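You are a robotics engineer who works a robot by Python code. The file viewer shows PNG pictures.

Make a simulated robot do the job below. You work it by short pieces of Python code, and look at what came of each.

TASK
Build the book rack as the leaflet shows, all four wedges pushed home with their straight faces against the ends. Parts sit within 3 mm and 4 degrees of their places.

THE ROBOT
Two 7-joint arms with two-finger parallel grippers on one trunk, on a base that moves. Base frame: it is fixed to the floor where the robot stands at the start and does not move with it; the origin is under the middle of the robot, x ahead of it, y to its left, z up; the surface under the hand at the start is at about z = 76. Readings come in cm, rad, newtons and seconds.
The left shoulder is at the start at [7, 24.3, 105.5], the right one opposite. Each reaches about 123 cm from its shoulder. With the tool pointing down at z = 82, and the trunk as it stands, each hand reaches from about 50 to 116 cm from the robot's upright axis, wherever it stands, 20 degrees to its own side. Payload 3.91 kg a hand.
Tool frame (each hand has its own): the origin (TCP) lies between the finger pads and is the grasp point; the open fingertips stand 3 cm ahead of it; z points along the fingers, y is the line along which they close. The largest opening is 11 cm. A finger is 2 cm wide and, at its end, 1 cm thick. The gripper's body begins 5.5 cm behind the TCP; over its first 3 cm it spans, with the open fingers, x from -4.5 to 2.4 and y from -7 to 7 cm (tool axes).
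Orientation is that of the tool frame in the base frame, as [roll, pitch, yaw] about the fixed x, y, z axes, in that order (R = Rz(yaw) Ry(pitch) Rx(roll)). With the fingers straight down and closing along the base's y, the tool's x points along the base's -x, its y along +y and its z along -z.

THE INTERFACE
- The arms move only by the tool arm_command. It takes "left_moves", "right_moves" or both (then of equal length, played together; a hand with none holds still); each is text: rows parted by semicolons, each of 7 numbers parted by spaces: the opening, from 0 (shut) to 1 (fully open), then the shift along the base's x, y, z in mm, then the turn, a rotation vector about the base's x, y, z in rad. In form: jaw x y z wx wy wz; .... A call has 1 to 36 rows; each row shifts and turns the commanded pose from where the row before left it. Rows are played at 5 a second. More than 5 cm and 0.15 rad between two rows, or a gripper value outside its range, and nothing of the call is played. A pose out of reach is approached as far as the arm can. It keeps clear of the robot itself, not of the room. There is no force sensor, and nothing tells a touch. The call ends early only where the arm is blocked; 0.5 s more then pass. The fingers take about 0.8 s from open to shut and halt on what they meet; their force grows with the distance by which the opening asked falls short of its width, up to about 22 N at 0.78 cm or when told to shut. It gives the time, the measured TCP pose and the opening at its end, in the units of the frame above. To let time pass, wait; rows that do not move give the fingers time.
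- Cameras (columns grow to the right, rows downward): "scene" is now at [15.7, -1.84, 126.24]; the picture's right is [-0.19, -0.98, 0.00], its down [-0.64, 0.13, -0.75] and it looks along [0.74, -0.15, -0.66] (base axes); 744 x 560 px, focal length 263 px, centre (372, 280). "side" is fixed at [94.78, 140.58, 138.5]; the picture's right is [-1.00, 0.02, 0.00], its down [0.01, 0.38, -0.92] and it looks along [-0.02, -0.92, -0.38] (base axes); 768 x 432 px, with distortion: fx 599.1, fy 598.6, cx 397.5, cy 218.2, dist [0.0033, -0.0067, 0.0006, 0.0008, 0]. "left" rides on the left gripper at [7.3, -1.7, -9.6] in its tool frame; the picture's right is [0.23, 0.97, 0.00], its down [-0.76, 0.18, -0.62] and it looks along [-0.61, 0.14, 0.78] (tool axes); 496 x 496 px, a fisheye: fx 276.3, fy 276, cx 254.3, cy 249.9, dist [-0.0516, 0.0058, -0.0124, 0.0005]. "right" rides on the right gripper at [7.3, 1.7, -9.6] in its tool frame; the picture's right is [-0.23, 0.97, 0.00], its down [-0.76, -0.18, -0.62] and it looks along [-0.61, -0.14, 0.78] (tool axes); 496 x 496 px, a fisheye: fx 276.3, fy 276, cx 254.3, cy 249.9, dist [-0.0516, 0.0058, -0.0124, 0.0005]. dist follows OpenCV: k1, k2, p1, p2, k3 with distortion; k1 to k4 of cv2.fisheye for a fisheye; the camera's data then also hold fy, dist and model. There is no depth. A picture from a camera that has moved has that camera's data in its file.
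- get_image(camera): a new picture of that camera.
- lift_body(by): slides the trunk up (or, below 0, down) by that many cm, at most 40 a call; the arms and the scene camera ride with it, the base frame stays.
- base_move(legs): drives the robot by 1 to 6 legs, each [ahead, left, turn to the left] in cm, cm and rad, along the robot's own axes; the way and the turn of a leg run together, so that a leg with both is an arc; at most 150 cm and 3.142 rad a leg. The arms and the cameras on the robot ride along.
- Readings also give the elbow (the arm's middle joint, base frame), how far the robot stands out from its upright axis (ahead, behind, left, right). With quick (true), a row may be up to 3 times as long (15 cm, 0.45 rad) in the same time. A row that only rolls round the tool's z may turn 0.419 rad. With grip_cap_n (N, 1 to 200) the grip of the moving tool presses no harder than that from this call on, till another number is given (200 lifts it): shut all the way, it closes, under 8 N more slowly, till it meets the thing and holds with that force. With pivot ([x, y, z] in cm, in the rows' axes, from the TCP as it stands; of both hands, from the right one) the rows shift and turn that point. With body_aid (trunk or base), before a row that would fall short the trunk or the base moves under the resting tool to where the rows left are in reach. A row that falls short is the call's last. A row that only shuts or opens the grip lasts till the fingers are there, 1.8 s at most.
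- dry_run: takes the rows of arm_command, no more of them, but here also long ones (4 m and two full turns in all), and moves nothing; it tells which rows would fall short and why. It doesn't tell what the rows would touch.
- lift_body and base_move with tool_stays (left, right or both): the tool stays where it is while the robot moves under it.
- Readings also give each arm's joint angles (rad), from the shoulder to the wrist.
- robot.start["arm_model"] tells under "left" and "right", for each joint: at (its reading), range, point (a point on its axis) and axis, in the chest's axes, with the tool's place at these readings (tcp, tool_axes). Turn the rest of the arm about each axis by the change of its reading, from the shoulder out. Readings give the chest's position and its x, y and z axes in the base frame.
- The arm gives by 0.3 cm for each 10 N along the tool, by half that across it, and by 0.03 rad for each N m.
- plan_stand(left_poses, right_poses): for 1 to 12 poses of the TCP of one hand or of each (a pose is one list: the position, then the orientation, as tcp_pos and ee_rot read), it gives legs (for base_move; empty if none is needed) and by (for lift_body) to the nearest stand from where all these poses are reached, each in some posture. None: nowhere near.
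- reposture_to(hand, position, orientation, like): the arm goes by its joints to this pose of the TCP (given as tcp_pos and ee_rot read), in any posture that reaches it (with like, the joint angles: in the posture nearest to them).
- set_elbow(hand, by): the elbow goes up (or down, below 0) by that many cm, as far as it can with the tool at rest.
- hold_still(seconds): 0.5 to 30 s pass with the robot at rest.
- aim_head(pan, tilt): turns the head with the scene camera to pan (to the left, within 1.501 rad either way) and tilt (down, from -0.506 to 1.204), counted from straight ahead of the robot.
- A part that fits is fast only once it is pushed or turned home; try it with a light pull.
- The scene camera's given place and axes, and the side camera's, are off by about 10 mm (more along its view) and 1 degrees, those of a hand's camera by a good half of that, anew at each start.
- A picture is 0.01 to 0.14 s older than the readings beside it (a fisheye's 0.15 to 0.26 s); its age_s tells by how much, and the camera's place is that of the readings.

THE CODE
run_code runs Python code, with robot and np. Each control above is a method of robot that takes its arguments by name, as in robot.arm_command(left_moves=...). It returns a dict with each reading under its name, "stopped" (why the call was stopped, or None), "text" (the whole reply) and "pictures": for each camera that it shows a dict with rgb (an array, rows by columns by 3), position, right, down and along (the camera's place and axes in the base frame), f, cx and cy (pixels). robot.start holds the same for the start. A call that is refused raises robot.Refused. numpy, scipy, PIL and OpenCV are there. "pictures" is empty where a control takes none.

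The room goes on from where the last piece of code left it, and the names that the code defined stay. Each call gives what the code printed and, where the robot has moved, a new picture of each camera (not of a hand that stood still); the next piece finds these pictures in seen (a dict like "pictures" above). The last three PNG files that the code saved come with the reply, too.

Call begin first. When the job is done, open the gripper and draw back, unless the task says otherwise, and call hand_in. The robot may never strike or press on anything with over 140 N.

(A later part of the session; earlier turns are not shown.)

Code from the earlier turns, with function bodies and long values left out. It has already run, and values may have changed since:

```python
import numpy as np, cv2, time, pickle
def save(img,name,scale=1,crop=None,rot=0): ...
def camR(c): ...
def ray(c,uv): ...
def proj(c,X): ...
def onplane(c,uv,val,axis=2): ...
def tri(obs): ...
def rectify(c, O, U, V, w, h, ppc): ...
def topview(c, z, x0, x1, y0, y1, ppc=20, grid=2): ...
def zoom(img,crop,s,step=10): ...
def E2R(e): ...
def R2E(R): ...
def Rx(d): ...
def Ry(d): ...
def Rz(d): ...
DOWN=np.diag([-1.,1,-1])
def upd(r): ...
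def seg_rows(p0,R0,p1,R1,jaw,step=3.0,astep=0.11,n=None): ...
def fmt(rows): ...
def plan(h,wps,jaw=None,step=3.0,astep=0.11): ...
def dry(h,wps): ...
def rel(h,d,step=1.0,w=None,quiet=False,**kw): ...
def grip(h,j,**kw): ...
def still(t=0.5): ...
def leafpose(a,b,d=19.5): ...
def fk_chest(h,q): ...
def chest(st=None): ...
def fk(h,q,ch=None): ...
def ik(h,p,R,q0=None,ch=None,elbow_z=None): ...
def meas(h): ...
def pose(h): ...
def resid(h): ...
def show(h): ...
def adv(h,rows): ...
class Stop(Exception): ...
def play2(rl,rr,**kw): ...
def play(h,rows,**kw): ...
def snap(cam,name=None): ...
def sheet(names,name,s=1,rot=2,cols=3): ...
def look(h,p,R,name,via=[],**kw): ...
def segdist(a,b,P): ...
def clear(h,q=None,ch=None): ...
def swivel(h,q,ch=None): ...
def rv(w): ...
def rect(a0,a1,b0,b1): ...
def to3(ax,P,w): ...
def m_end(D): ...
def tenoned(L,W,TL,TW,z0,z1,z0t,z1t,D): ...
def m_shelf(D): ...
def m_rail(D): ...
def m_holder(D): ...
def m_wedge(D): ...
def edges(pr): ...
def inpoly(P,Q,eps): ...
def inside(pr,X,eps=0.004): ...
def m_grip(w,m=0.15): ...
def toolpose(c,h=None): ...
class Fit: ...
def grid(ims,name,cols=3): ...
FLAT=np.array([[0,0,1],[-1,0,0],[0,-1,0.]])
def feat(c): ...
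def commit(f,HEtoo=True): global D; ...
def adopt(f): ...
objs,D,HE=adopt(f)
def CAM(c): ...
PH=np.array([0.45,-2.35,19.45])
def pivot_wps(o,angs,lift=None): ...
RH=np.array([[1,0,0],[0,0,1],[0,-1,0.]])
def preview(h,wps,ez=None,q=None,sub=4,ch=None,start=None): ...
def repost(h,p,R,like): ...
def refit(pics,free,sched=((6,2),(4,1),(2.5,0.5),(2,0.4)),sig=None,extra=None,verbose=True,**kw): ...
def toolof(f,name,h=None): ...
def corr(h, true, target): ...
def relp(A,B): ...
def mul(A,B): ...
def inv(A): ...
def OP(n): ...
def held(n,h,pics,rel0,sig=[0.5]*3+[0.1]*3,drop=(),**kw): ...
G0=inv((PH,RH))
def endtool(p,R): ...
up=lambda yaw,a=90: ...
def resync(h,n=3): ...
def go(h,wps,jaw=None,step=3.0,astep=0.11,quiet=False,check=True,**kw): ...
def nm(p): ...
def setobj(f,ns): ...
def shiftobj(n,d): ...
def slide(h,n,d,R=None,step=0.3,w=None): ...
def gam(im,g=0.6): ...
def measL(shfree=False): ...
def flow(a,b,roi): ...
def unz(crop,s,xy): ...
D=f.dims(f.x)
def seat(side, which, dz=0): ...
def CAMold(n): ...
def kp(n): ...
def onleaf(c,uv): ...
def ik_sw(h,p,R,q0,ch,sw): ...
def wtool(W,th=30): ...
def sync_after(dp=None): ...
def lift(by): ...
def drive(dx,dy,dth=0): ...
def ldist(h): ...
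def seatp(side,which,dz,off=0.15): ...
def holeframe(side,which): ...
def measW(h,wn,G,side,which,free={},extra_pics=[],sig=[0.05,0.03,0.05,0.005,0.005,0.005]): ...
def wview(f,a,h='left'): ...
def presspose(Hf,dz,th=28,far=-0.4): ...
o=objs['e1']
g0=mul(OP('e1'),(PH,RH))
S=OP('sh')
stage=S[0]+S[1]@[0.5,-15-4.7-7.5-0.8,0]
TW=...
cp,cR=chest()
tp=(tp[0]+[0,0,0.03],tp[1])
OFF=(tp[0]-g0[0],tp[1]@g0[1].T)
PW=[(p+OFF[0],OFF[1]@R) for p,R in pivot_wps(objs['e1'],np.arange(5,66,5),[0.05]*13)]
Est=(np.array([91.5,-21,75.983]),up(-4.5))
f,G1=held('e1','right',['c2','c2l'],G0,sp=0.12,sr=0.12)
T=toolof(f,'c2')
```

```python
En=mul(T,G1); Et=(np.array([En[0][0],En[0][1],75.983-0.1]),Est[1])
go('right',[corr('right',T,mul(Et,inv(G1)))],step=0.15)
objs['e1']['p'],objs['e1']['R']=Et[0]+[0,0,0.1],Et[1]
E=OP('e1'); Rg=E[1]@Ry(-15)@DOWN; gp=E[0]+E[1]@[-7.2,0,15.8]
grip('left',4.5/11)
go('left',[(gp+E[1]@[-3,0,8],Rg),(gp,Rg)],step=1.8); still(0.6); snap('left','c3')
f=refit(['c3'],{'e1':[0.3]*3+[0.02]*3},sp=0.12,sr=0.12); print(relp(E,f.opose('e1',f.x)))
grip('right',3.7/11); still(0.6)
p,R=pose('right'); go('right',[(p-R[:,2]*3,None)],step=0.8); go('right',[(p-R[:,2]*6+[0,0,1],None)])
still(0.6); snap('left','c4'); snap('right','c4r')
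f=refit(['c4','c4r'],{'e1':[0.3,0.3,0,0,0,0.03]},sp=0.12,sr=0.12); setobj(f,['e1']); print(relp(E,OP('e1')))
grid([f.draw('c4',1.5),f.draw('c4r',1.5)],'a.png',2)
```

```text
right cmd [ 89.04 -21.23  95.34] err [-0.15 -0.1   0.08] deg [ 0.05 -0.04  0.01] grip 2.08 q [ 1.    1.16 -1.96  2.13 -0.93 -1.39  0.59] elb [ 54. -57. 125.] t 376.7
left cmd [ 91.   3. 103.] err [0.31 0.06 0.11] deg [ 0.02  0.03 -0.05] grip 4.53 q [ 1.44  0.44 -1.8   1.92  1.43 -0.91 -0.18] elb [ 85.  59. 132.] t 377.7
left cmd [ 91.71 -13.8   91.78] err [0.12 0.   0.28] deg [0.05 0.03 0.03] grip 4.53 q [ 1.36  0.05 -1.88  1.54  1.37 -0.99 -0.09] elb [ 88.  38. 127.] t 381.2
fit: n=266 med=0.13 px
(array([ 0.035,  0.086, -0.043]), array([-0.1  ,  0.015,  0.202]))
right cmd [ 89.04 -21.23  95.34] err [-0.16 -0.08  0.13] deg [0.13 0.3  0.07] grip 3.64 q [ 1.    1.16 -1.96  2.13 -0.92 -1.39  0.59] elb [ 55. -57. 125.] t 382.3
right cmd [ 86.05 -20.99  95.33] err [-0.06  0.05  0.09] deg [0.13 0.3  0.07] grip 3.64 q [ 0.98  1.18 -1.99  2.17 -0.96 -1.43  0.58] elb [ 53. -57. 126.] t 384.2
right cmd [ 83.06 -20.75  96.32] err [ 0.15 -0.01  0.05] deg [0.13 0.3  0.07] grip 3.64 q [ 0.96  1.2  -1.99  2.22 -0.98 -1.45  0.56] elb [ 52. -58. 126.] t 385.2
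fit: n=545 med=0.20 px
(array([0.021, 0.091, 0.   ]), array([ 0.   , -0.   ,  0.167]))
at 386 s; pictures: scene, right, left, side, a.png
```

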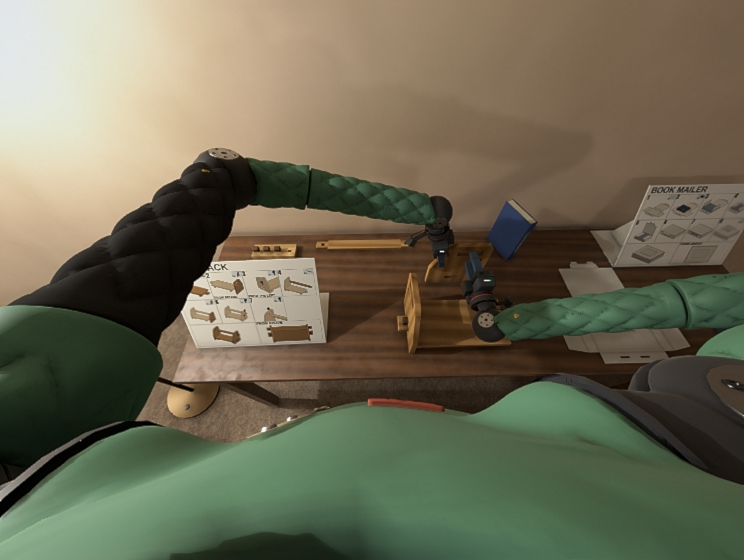

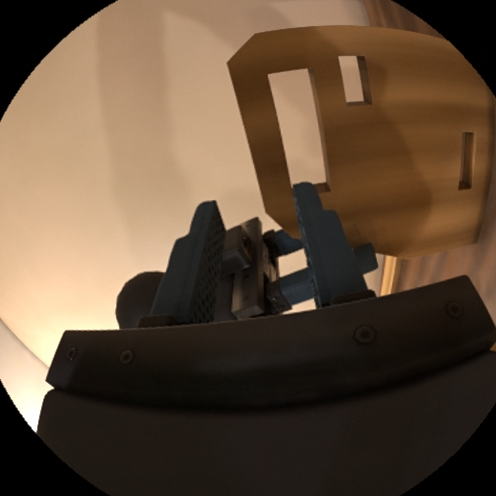

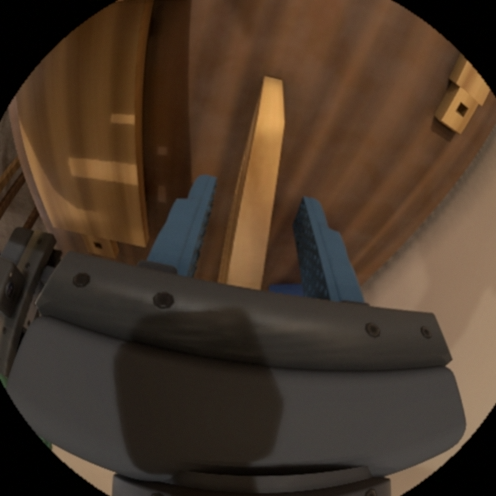

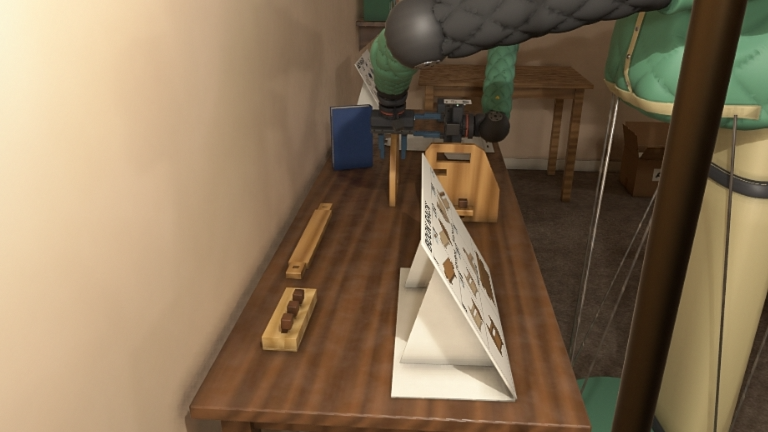

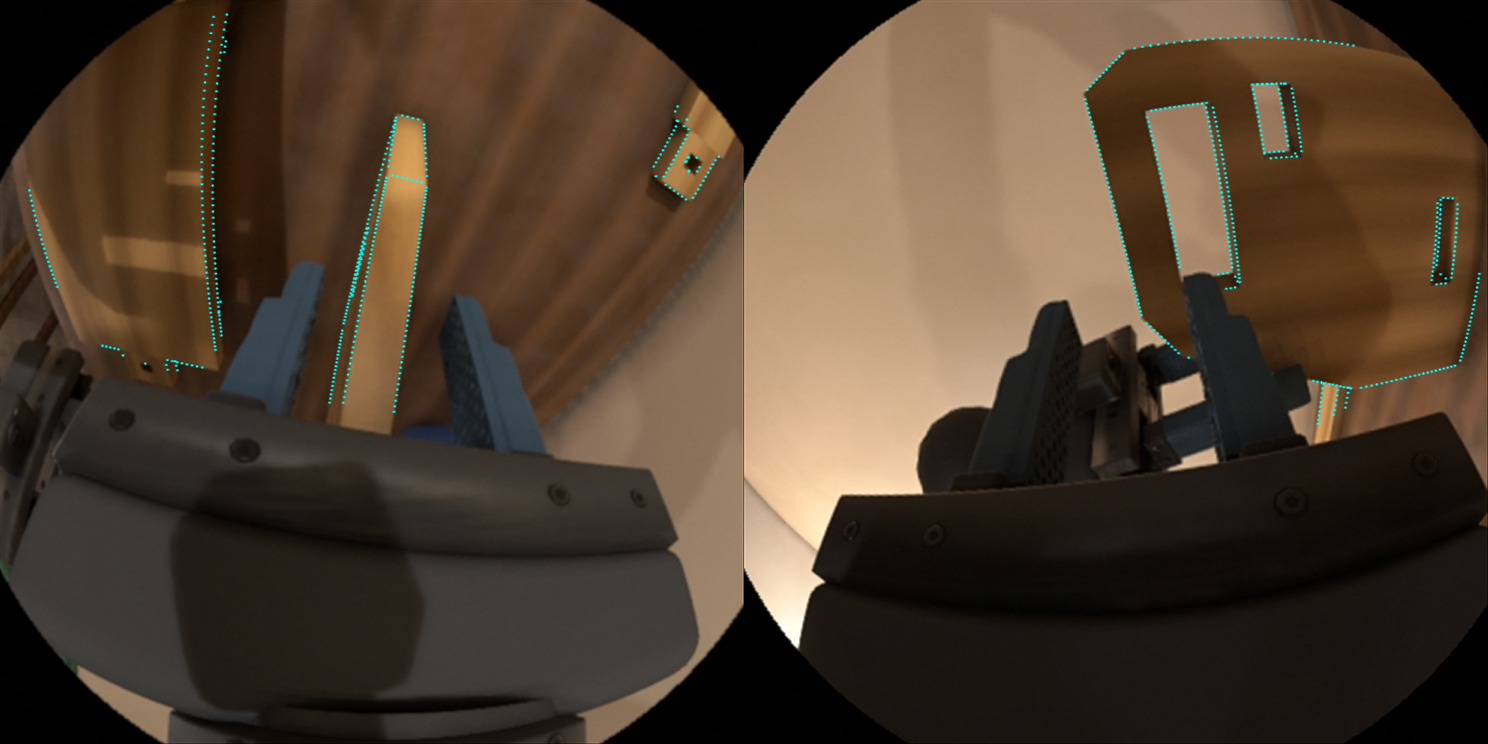

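```python
E=OP('e1')
go('left',[(pose('left')[0]+E[1]@[-4,0,7],None),([95,8,104],Rz(-95)@Ry(-15)@DOWN)],step=1.8)
RB=Rz(180)@DOWN
tg=mul(E,(np.array([0.4,0,16.5]),RB))
p,R=pose('right')
go('right',[(p+[-1,0,7],None),(tg[0]+[-5,0,12],Rz(-4.5)@FLAT@Rx(40)@RH),(tg[0]+[0,0,10],tg[1])]); grip('right',4.5/11)
still(0.6); snap('right','c5'); f=refit(['c5'],{'e1':[0.1,0.1,0,0,0,0.01]},sp=0.15,sr=0.15); T=toolof(f,'c5'); print(relp(tg,T))
go('right',[corr('right',T,tg)],step=1.5); still(0.6); snap('right','c6')
f=refit(['c6'],{'e1':[0.05,0.05,0,0,0,0.005]},sp=0.15,sr=0.15); T=toolof(f,'c6'); tg=mul(f.opose('e1',f.x),(np.array([0.4,0,16.5]),RB)); print(relp(tg,T))
grid([f.draw('c6',1.6)],'a.png',1)
```

```text
left cmd [ 95.   8. 104.] err [ 0.22 -0.   -0.01] deg [ 0.1  -0.04  0.09] grip 4.53 q [ 1.51  0.46 -1.84  1.87  1.49 -1.05 -0.24] elb [ 85.  60. 136.] t 390.6
right cmd [ 91.2  -21.41 102.48] err [-0.12  0.01  0.01] deg [ 0.29  0.07 -0.15] grip 3.64 q [ 1.5   1.17 -1.86  2.07  1.37 -1.27 -0.56] elb [ 59. -57. 138.] t 395.1
right cmd [ 91.2  -21.41 102.48] err [-0.08 -0.03  0.04] deg [-0.05  0.1  -0.15] grip 4.48 q [ 1.5   1.17 -1.86  2.07  1.36 -1.28 -0.56] elb [ 59. -57. 137.] t 395.6
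fit: n=348 med=0.24 px
(array([ -0.004,   0.013, -10.065]), array([-0.104,  0.006,  0.12 ]))
right cmd [ 91.21 -21.41  92.42] err [-0.04 -0.02  0.03] deg [-0.05  0.2  -0.27] grip 4.48 q [ 1.39  1.11 -1.92  1.98  1.26 -1.14 -0.54] elb [ 61. -56. 134.] t 398.2
fit: n=412 med=0.18 px
(array([0.056, 0.093, 0.005]), array([-0.027,  0.011,  0.247]))
at 399 s; pictures: scene, right, left, side, a.png
```

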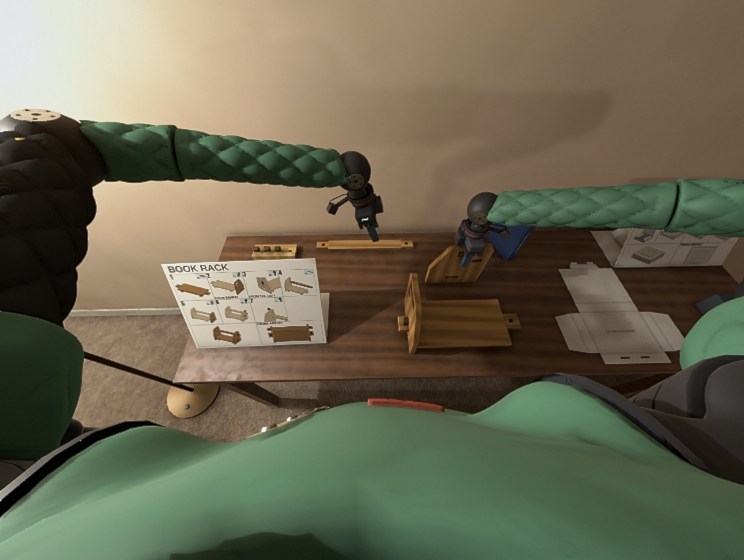

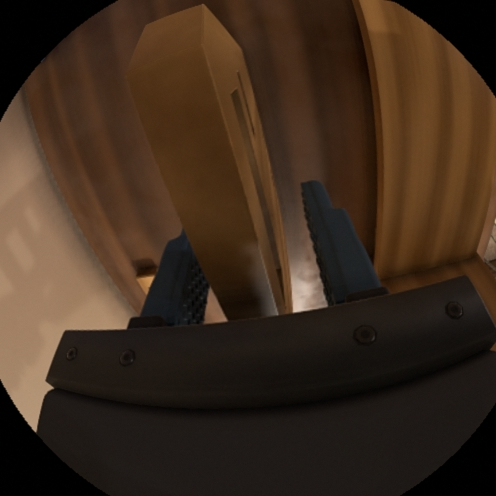

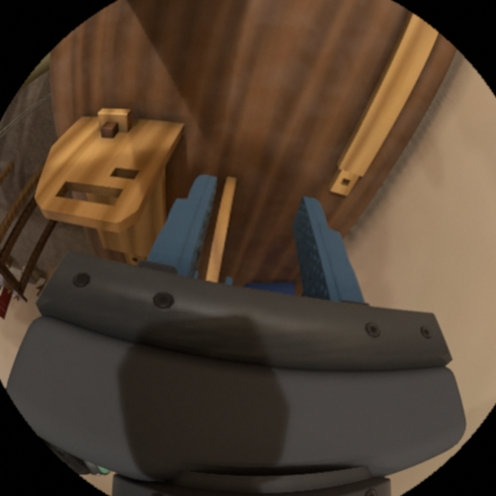

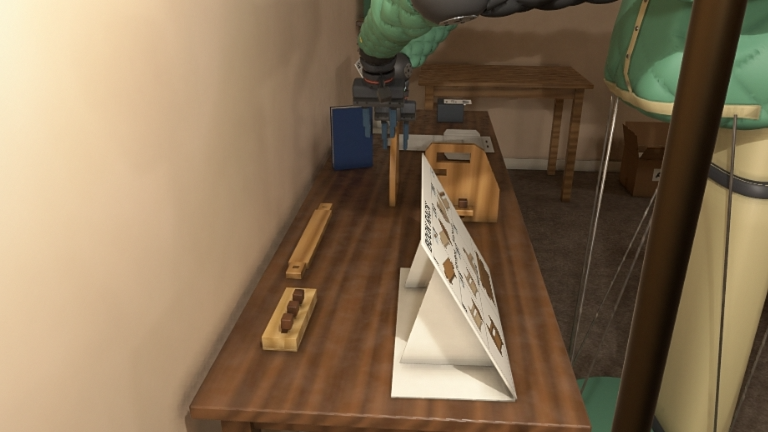

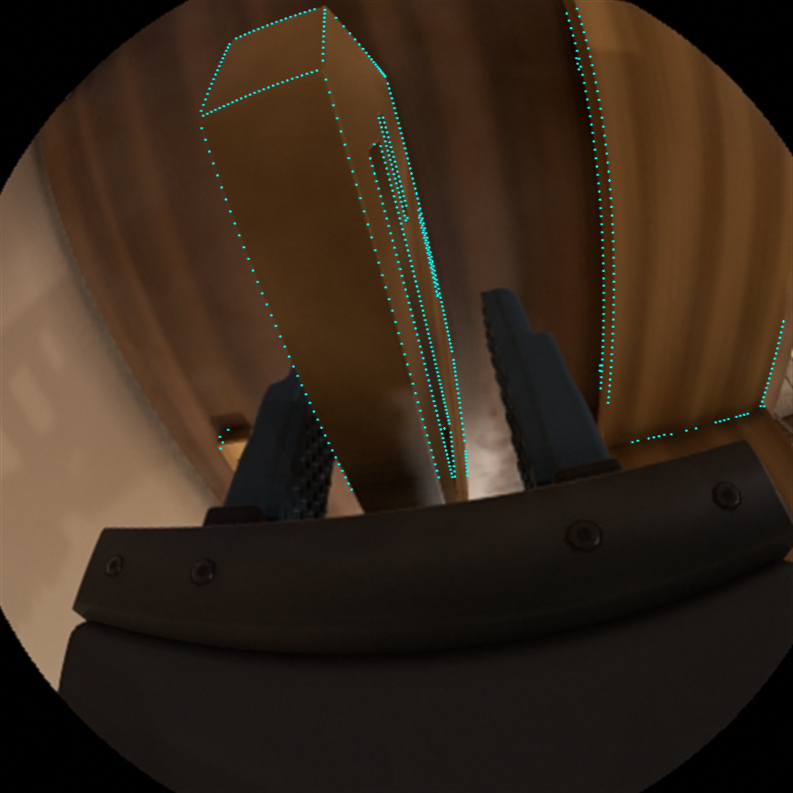

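```python
E=f.opose('e1',f.x)
go('right',[corr('right',T,tg)],step=0.3); grip('right',2.2/11); grip('right',0)
GB=inv((np.array([0.4,0,16.5]),RB)); S=OP('sh')
et=lambda p,R: mul((np.array(p,float),R),inv(GB))
W=[et(E[0]+[0,0,6.5],E[1]),et([82,-33,82.5],Rz(-50)),et(stage+[0,0,6],S[1]),et(stage+[0,0,0.5],S[1])]
go('right',W[:3],step=2.2,astep=0.09); go('right',W[3:],step=1.2); still(0.6); snap('right','c7')
f,G1=held('e1','right',['c7'],GB,sig=[0.2,0.05,0.2,0.005,0.02,0.005],sp=0.12,sr=0.12); T=toolof(f,'c7'); print(relp(GB,G1),'end vs stage',relp((stage,S[1]),mul(T,G1)))
grid([f.draw('c7',1.6)],'a.png',1)
```

```text
right cmd [ 91.31 -21.36  92.42] err [-0.12 -0.03 -0.01] deg [ 0.12  0.39 -0.12] grip 4.48 q [ 1.39  1.11 -1.92  1.98  1.26 -1.14 -0.55] elb [ 61. -55. 134.] t 399.3
right cmd [ 91.31 -21.36  92.42] err [-0.19  0.09 -0.01] deg [-0.03 -0.19 -0.12] grip 2.18 q [ 1.39  1.11 -1.92  1.98  1.25 -1.13 -0.55] elb [ 61. -56. 134.] t 400.1
right cmd [ 91.31 -21.36  92.42] err [-0.07  0.   -0.01] deg [ 0.05  0.1  -0.29] grip 1.59 q [ 1.39  1.11 -1.92  1.98  1.26 -1.13 -0.55] elb [ 61. -56. 134.] t 400.9
right cmd [ 71.31 -45.73  98.48] err [-0.08  0.22  0.04] deg [-0.01  0.29 -0.28] grip 1.59 q [ 1.35  1.74 -1.85  2.17  1.3  -1.15 -2.58] elb [ 29. -63. 139.] t 406.0
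right cmd [ 71.31 -45.73  92.98] err [-0.32  0.25  0.03] deg [-0.12  0.3  -0.28] grip 1.59 q [ 1.28  1.67 -1.9   2.11  1.24 -1.03 -2.53] elb [ 32. -63. 140.] t 407.6
fit: n=357 med=0.20 px
(array([ 0.04 , -0.003,  0.035]), array([-0.139, -0.141, -0.162])) end vs stage (array([-0.162,  0.124,  0.506]), array([-0.229,  0.166, -0.304]))
at 408 s; pictures: scene, right, side, a.png
```

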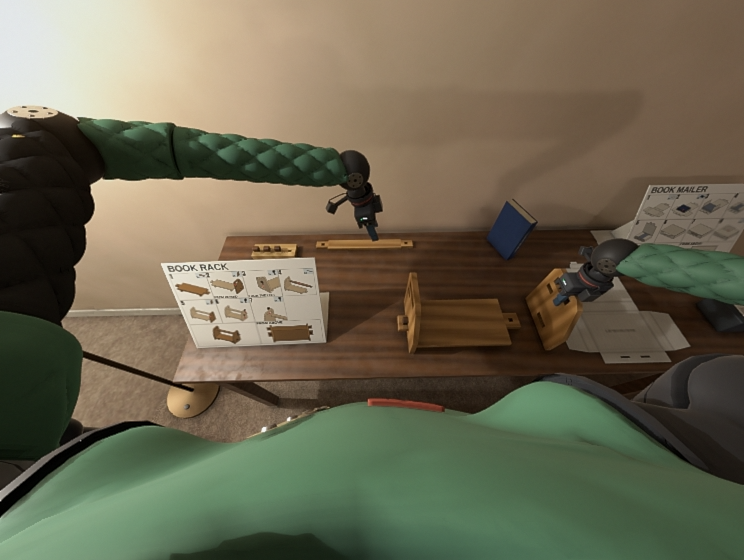

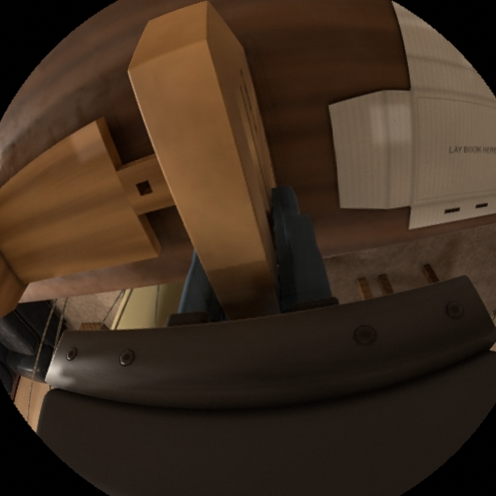

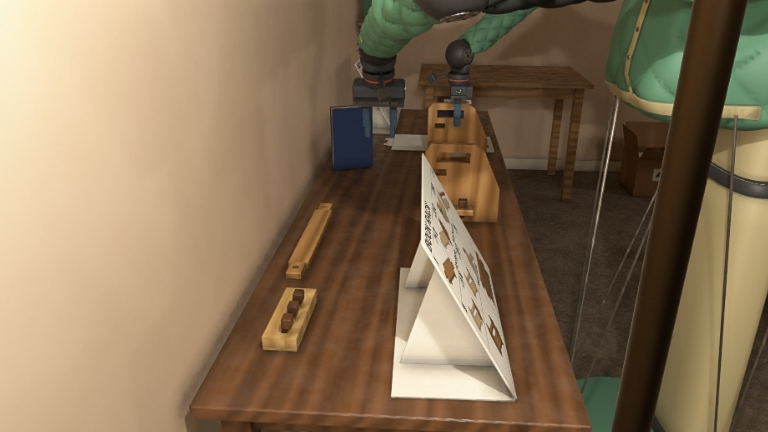

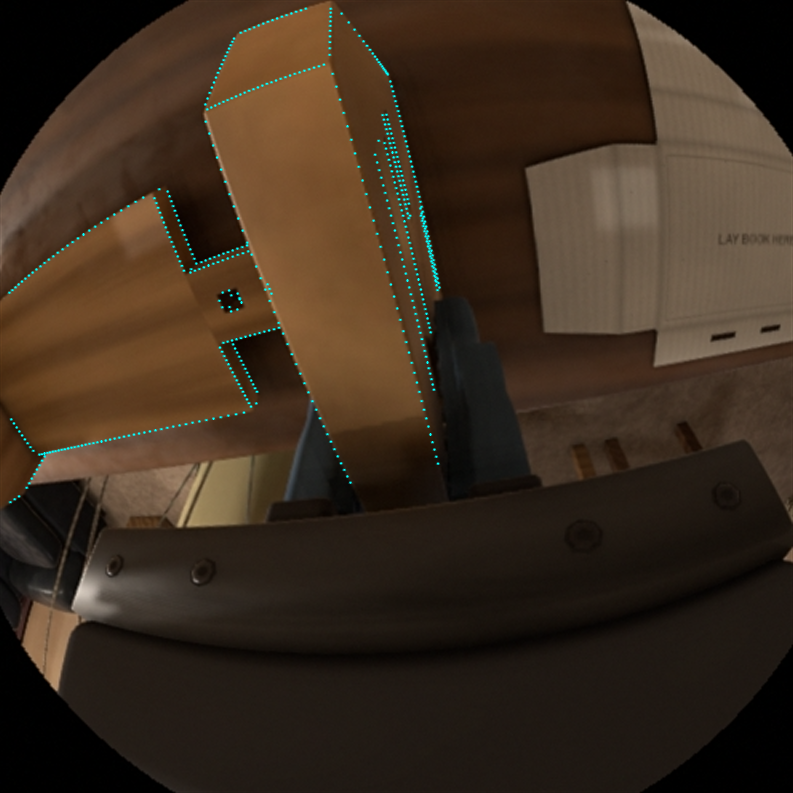

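```python
go('right',[corr('right',T,mul((stage+[0,0,-0.08],S[1]),inv(G1)))],step=0.15); grip('right',2.2/11); grip('right',4.5/11)
rel('right',[0,0,3],step=0.8); rel('right',[0,0,9],step=2); still(0.6); snap('right','c8')
objs['e1']['p'],objs['e1']['R']=stage.copy(),S[1].copy()
f=refit(['c8'],{'e1':[0.3,0.3,0,0,0,0.02]},sp=0.12,sr=0.12); setobj(f,['e1']); print(relp(S,OP('e1')))
objs['ra'].pop('half',None); objs['ra']['p'][2]=75.983+0.8; RA=OP('ra')
THR=36; Rr=Ry(-4)@Rz(-90)@Ry(-THR)@DOWN
tipc=np.array([0,-4.5,-0.8+0.2+np.sin(np.radians(THR))+0.15]); gr=mul(RA,(tipc-3*Rr[:,2],Rr)); print(gr[0])
grip('left',6.2/11)
W=[(gr[0]+[-6,0,12],gr[1]),(gr[0]+[-1.5,0,4],gr[1])]
preview('left',[pose('left')]+W+[gr],128)
go('left',W,step=2,astep=0.07); print(ldist('left')); still(0.6); snap('left','d1')
f=refit(['d1'],{},sp=0.15,sr=0.15); T=toolof(f,'d1'); print(RA[1].T@(T[0]-gr[0]),relp(gr,T)[1])
grid([f.draw('d1',1.6)],'a.png',1)
```

```text
right cmd [ 71.4  -45.93  92.4 ] err [-0.03  0.11 -0.1 ] deg [0.27 0.09 0.05] grip 1.59 q [ 1.27  1.67 -1.9   2.09  1.24 -1.   -2.55] elb [ 32. -63. 139.] t 409.8
right cmd [ 71.4  -45.93  92.4 ] err [-0.    0.11 -0.08] deg [0.28 0.2  0.05] grip 2.2 q [ 1.27  1.67 -1.9   2.09  1.25 -1.   -2.56] elb [ 32. -63. 139.] t 410.5
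right cmd [ 71.4  -45.93  92.4 ] err [-0.07  0.1  -0.06] deg [ 0.15  0.04 -0.01] grip 4.49 q [ 1.26  1.67 -1.9   2.09  1.24 -1.   -2.55] elb [ 32. -63. 139.] t 411.3
right cmd [ 71.4  -45.93  95.4 ] err [-0.15  0.18  0.09] deg [ 0.15  0.04 -0.01] grip 4.49 q [ 1.28  1.7  -1.86  2.13  1.27 -1.06 -2.57] elb [ 31. -63. 140.] t 412.6
right cmd [ 71.4  -45.93 104.4 ] err [-0.21 -0.01 -0.01] deg [ 0.15  0.04 -0.01] grip 4.49 q [ 1.32  1.79 -1.7   2.21  1.39 -1.24 -2.63] elb [ 26. -62. 141.] t 415.0
fit: n=326 med=0.16 px
(array([  0.546, -27.984,   0.   ]), array([0.   , 0.   , 0.268]))
[111.112   7.044  79.342]
left cmd [ 95.   8. 104.] err [ 0.15 -0.11 -0.09] deg [ 0.1  -0.04  0.09] grip 6.18 q [ 1.54  0.46 -1.86  1.87  1.52 -1.04 -0.24] elb [ 84.  60. 137.] t 416.1
[ 95.   8. 104.] err 0.00 [ 1.34  0.48 -1.62  1.86  1.41 -1.22 -0.28] elb [ 83.  61. 128.] wr [ 95.  13. 122.] leaf 15.9 11.6 book 50.9 38.9
[105.1   7.   91.3] err 0.00 [ 1.37  0.43 -1.91  1.53  1.81 -0.59 -0.8 ] elb [ 84.  58. 128.] wr [105.  18. 107.] leaf 10.0 12.9 book 51.1 36.8
[109.6   7.   83.3] err 0.00 [ 1.39  0.29 -2.12  1.29  2.25 -0.47 -1.18] elb [ 86.  52. 128.] wr [110.  18.  99.] leaf 9.4 17.2 book 50.3 36.8
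[111.1   7.   79.3] err 0.00 [ 1.4   0.2  -2.27  1.17  2.61 -0.44 -1.46] elb [ 87.  47. 128.] wr [111.  18.  95.] leaf 9.2 19.6 book 50.3 36.8
left cmd [109.61   7.04  83.34] err [-0.02 -0.06 -0.05] deg [-0.01  0.08 -0.04] grip 6.18 q [ 1.14  0.38 -1.69  1.3   1.73 -0.71 -0.97] elb [ 81.  56. 118.] t 420.3
(np.float64(9.3), -1)
fit: n=180 med=0.17 px
[-1.555  0.084  3.99 ] [0.094 0.011 0.008]
at 421 s; pictures: scene, right, left, side, a.png
```

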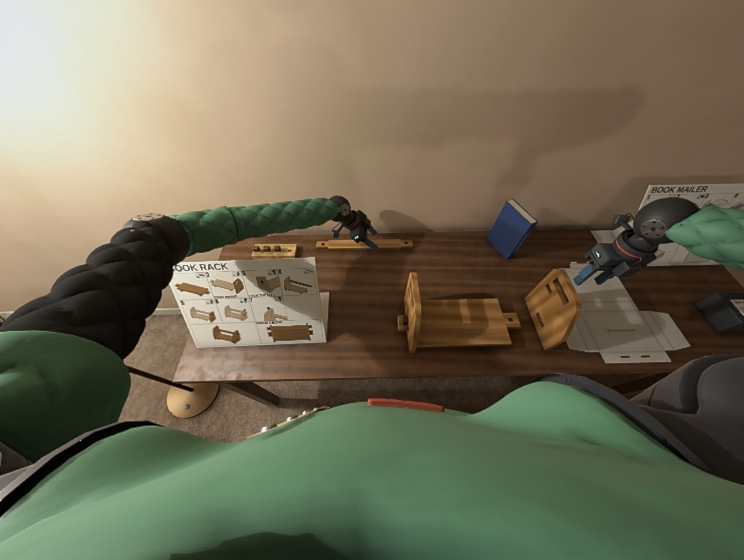

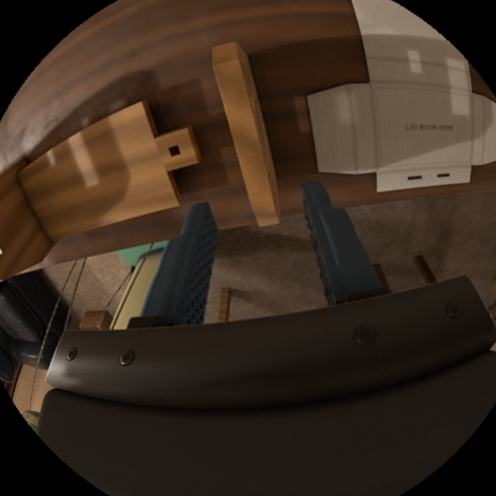

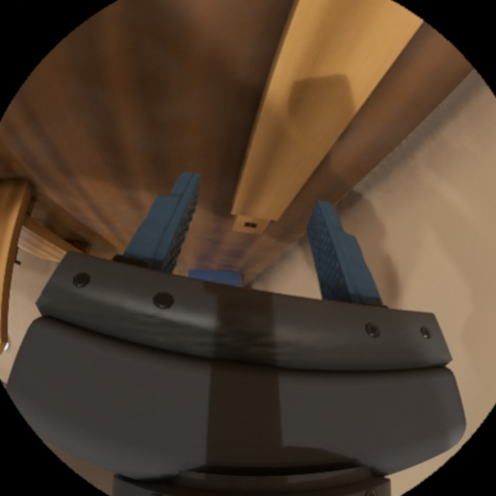

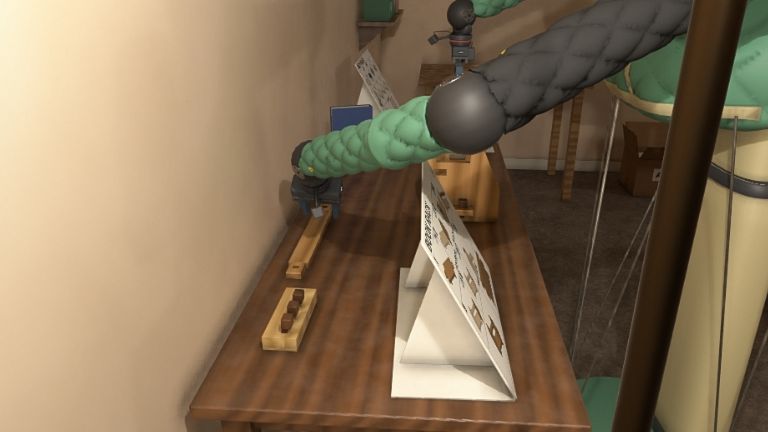

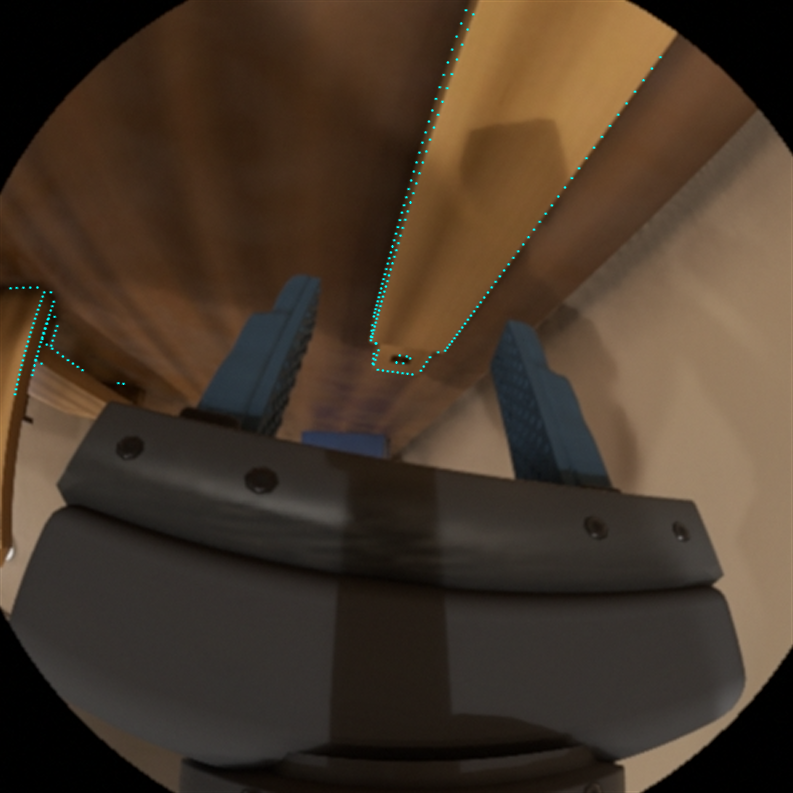

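```python
gr=(gr[0]+[0,0,0.08],gr[1]); tp=corr('left',T,gr)
upd(robot.set_elbow(hand='left',by=12)); show('left'); print(ldist('left'))
go('left',[(tp[0]+[0,0,2],tp[1])],step=0.8); print(ldist('left'))
if ldist('left')[0]<11: upd(robot.set_elbow(hand='left',by=6)); print(ldist('left'))
go('left',[tp],step=0.6); print(ldist('left')); still(0.6); snap('left','d2')
f=refit(['d2'],{},sp=0.1,sr=0.1); T=toolof(f,'d2'); print(RA[1].T@(T[0]-gr[0]),relp(gr,T)[1])
grid([f.draw('d2',1.6)],'a.png',1)
```

```text
left cmd [109.61   7.04  83.34] err [-0.02 -0.09 -0.03] deg [-0.01  0.08 -0.04] grip 6.18 q [ 1.44  0.26 -2.21  1.3   2.39 -0.42 -1.26] elb [ 87.  51. 131.] t 422.6
(np.float64(16.5), 29)
left cmd [111.15   6.82  81.43] err [0.23 0.06 0.16] deg [ 0.02  0.24 -0.16] grip 6.18 q [ 1.35  0.26 -2.11  1.22  2.29 -0.49 -1.24] elb [ 86.  51. 127.] t 423.9
(np.float64(15.2), 23)
left cmd [111.15   6.82  79.43] err [0.09 0.07 0.04] deg [ 0.02  0.24 -0.16] grip 6.18 q [ 1.32  0.26 -2.09  1.18  2.28 -0.5  -1.26] elb [ 85.  51. 125.] t 425.2
(np.float64(13.5), 22)
fit: n=119 med=0.10 px
[ 0.148 -0.053  0.074] [ 0.085  0.053 -0.051]
at 426 s; pictures: scene, left, side, a.png
```

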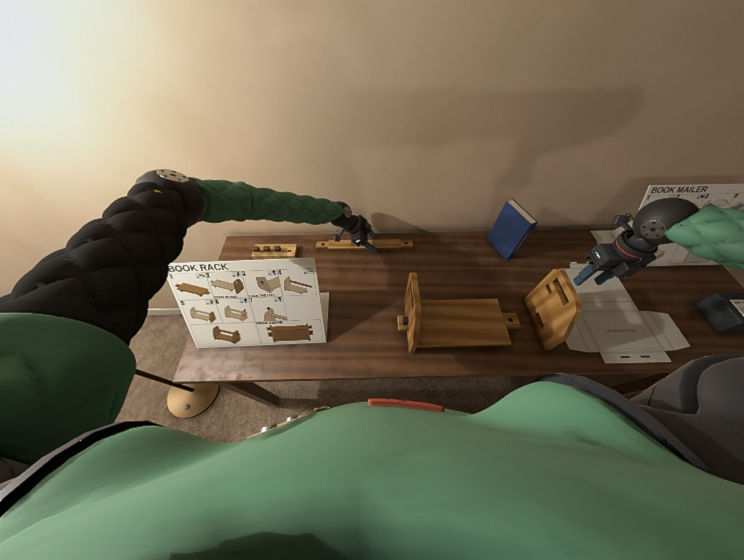

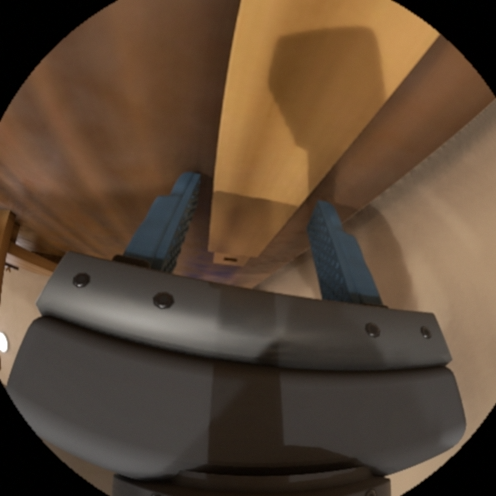

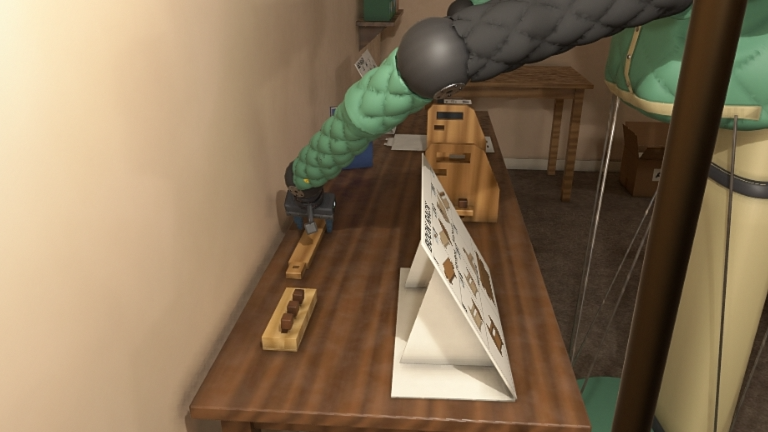

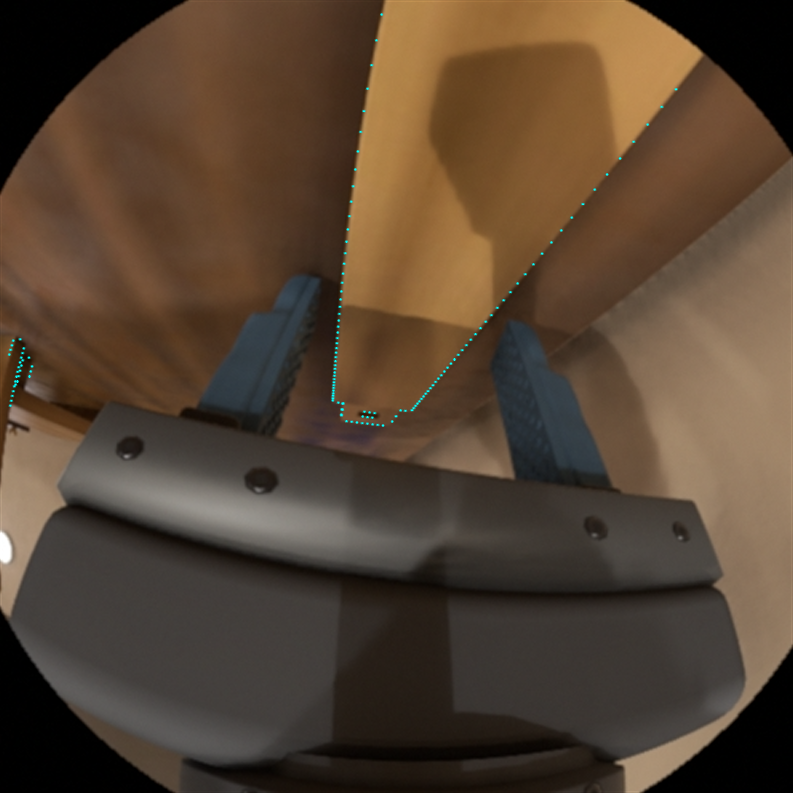

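```python
rel('left',RA[1]@[-0.17,0,-0.12]); grip('left',5.0/11); grip('left',0); still(0.6); snap('left','d3')
rel('left',[-0.7,0,2],step=0.5); still(0.6); snap('left','d4')
rel('left',[-5,0,7],step=1.5); print(ldist('left')); still(0.6); snap('left','d5'); still(5); snap('left','d6')
GR0=mul(inv(gr),(RA[0],RA[1]@Ry(-4)))
for n in('d3','d4','d5','d6'):
    f,GR=held('ra','left',[n],GR0,sig=[0.1,0.15,0.3,0.03,0.02,0.01]); print(relp(GR0,GR))
grid([f.draw('d6',1.6)],'a.png',1)
```

```text
left cmd [110.98   6.84  79.31] err [-0.03  0.05  0.01] deg [ 0.01  0.14 -0.1 ] grip 6.18 q [ 1.32  0.26 -2.09  1.18  2.27 -0.49 -1.26] elb [ 85.  51. 125.] t 426.4
left cmd [110.98   6.84  79.31] err [0.07 0.05 0.09] deg [0.09 0.32 0.34] grip 4.99 q [ 1.32  0.26 -2.1   1.19  2.27 -0.48 -1.25] elb [ 85.  51. 125.] t 427.2
left cmd [110.98   6.84  79.31] err [0.08 0.   0.14] deg [ 0.15 -0.06  0.09] grip 4.4 q [ 1.32  0.26 -2.1   1.19  2.26 -0.48 -1.25] elb [ 85.  51. 125.] t 428.6
left cmd [110.28   6.84  81.31] err [0.15 0.19 0.13] deg [ 0.04 -0.05  0.04] grip 4.38 q [ 1.35  0.28 -2.11  1.25  2.24 -0.47 -1.2 ] elb [ 86.  51. 127.] t 430.9
left cmd [105.28   6.84  88.31] err [0.13 0.06 0.05] deg [ 0.04 -0.    0.  ] grip 4.37 q [ 1.52  0.32 -2.22  1.5   2.2  -0.36 -1.02] elb [ 87.  54. 135.] t 433.1
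(np.float64(17.1), 30)
fit: n=102 med=0.12 px
(array([ 0.051, -0.045, -0.047]), array([-0.305,  0.729, -0.245]))
fit: n=115 med=0.12 px
(array([ 0.08 , -0.023, -0.163]), array([-2.459,  0.648, -0.726]))
fit: n=184 med=0.16 px
(array([ 0.075, -0.026, -0.306]), array([-4.785,  0.438, -0.664]))
fit: n=183 med=0.16 px
(array([ 0.074, -0.02 , -0.313]), array([-4.89 ,  0.483, -0.641]))
at 439 s; pictures: scene, left, side, a.png
```

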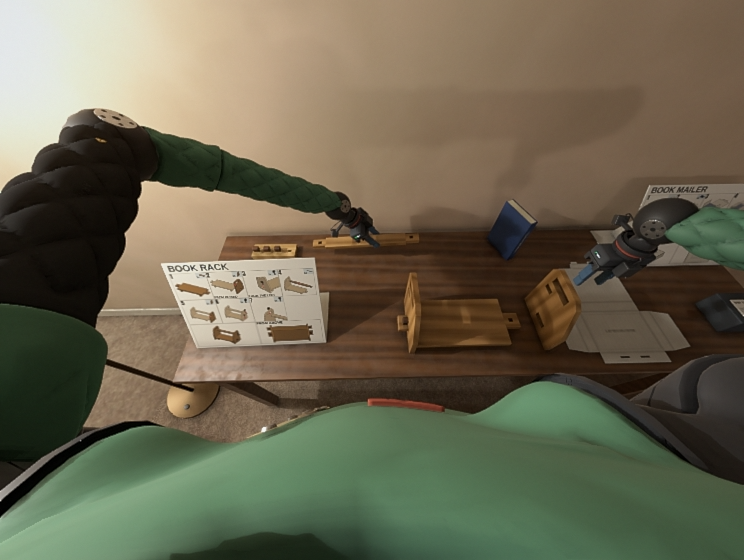

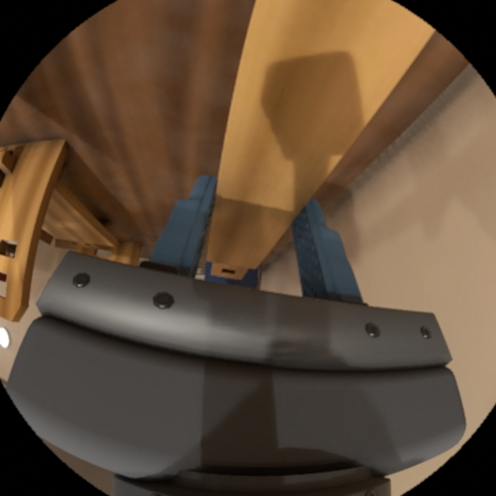

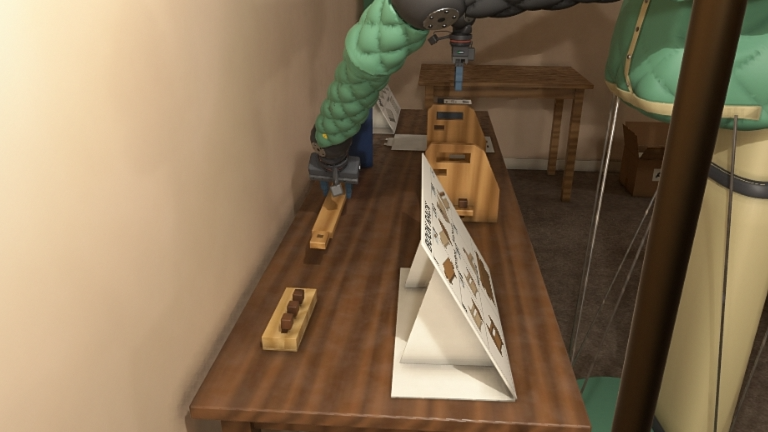

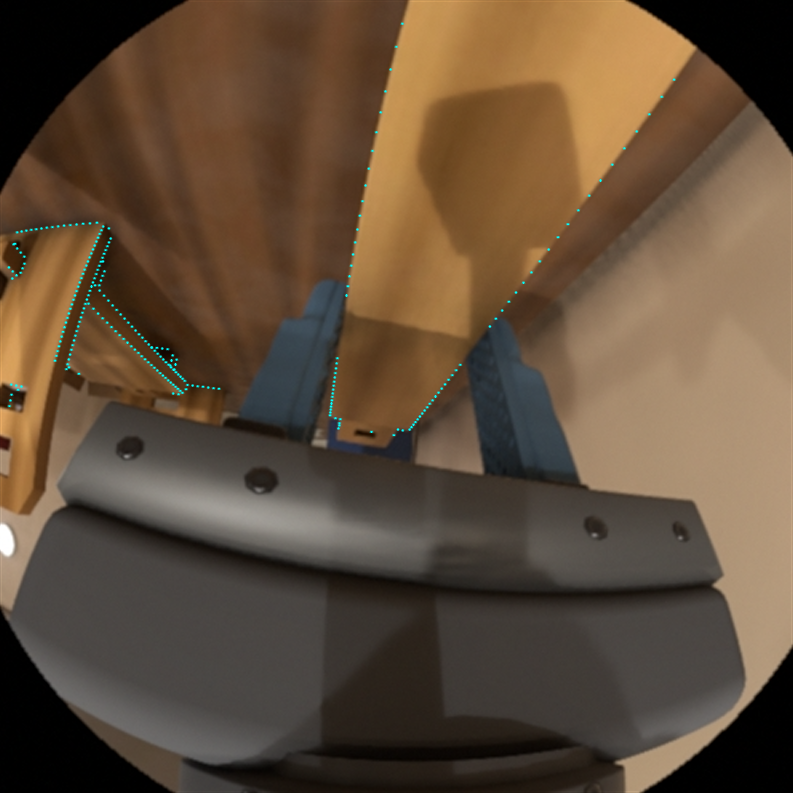

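```python
Rp_=(np.array([99,2,76.783]),Rz(-4.7))
go('left',[mul((Rp_[0]+[0,0,2.5],Rp_[1]),inv(GR))],step=1.0,astep=0.03); print(ldist('left')); still(0.6); snap('left','d7')
f,GR=held('ra','left',['d7'],GR,sig=[0.1,0.1,0.3,0.04,0.01,0.01]); print(relp(GR0,GR)); T=toolof(f,'d7')
tp=corr('left',T,mul((Rp_[0]+[0,0,0.05],Rp_[1]),inv(GR))); print('lowest finger corner',(tp[0]+tp[1]@[1,0,3])[2])
if ldist('left')[0]<11: upd(robot.set_elbow(hand='left',by=8)); print(ldist('left'))
go('left',[tp],step=0.5); print(ldist('left')); grip('left',6.2/11)
rel('left',[0,0,3],step=1)
objs['ra']['p'],objs['ra']['R']=Rp_[0].copy(),Rp_[1].copy()
THR=20; Rr=Rz(-90)@Ry(-THR)@DOWN
tipc=np.array([0,-0.1,-0.8+0.12+np.sin(np.radians(THR))]); PG=(tipc-3*Rr[:,2],Rr); gr=mul(OP('ra'),PG)
go('left',[(gr[0]+[0,-6,10],gr[1])],step=1.5,astep=0.06); still(0.6); snap('left','d8')
f=refit(['d8'],{'ra':[0.4,0.4,0,0,0,0.03]},sp=0.1,sr=0.1,sched=((10,3),(6,2),(3,0.7),(2,0.4))); setobj(f,['ra']); print(relp(Rp_,OP('ra')))
grid([f.draw('d8',1.6)],'a.png',1)
```

```text
left cmd [98.71 -0.95 82.  ] err [0.11 0.09 0.06] deg [-0.13 -0.19 -0.23] grip 4.37 q [ 1.52  0.11 -2.37  1.48  2.08 -0.26 -0.7 ] elb [ 88.  43. 135.] t 441.8
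(np.float64(13.0), 37)
fit: n=139 med=0.14 px
(array([ 0.07 , -0.011, -0.33 ]), array([-5.131,  0.493, -0.631]))
lowest finger corner 76.51472882243417
left cmd [98.61 -1.14 79.6 ] err [0.1  0.16 0.04] deg [-0.09  0.09 -0.18] grip 4.37 q [ 1.41  0.16 -2.25  1.44  1.85 -0.35 -0.59] elb [ 88.  45. 129.] t 443.9
(np.float64(10.7), 28)
left cmd [98.61 -1.14 79.6 ] err [ 0.18  0.09 -0.08] deg [-0.09  0.19 -0.13] grip 6.12 q [ 1.41  0.16 -2.24  1.43  1.85 -0.36 -0.59] elb [ 87.  45. 129.] t 444.4
left cmd [98.61 -1.14 82.6 ] err [0.08 0.12 0.11] deg [-0.09  0.09 -0.07] grip 6.12 q [ 1.46  0.17 -2.24  1.48  1.83 -0.37 -0.55] elb [ 88.  46. 132.] t 445.5
left cmd [99.08 -3.08 89.26] err [-0.18 -0.04  0.08] deg [-0.08 -0.3   0.24] grip 6.12 q [ 1.58  0.1  -2.24  1.53  1.75 -0.56 -0.34] elb [ 89.  42. 139.] t 447.0
fit: n=222 med=0.08 px
(array([0.013, 0.122, 0.   ]), array([0.  , 0.  , 0.19]))
at 448 s; pictures: scene, left, side, a.png
```

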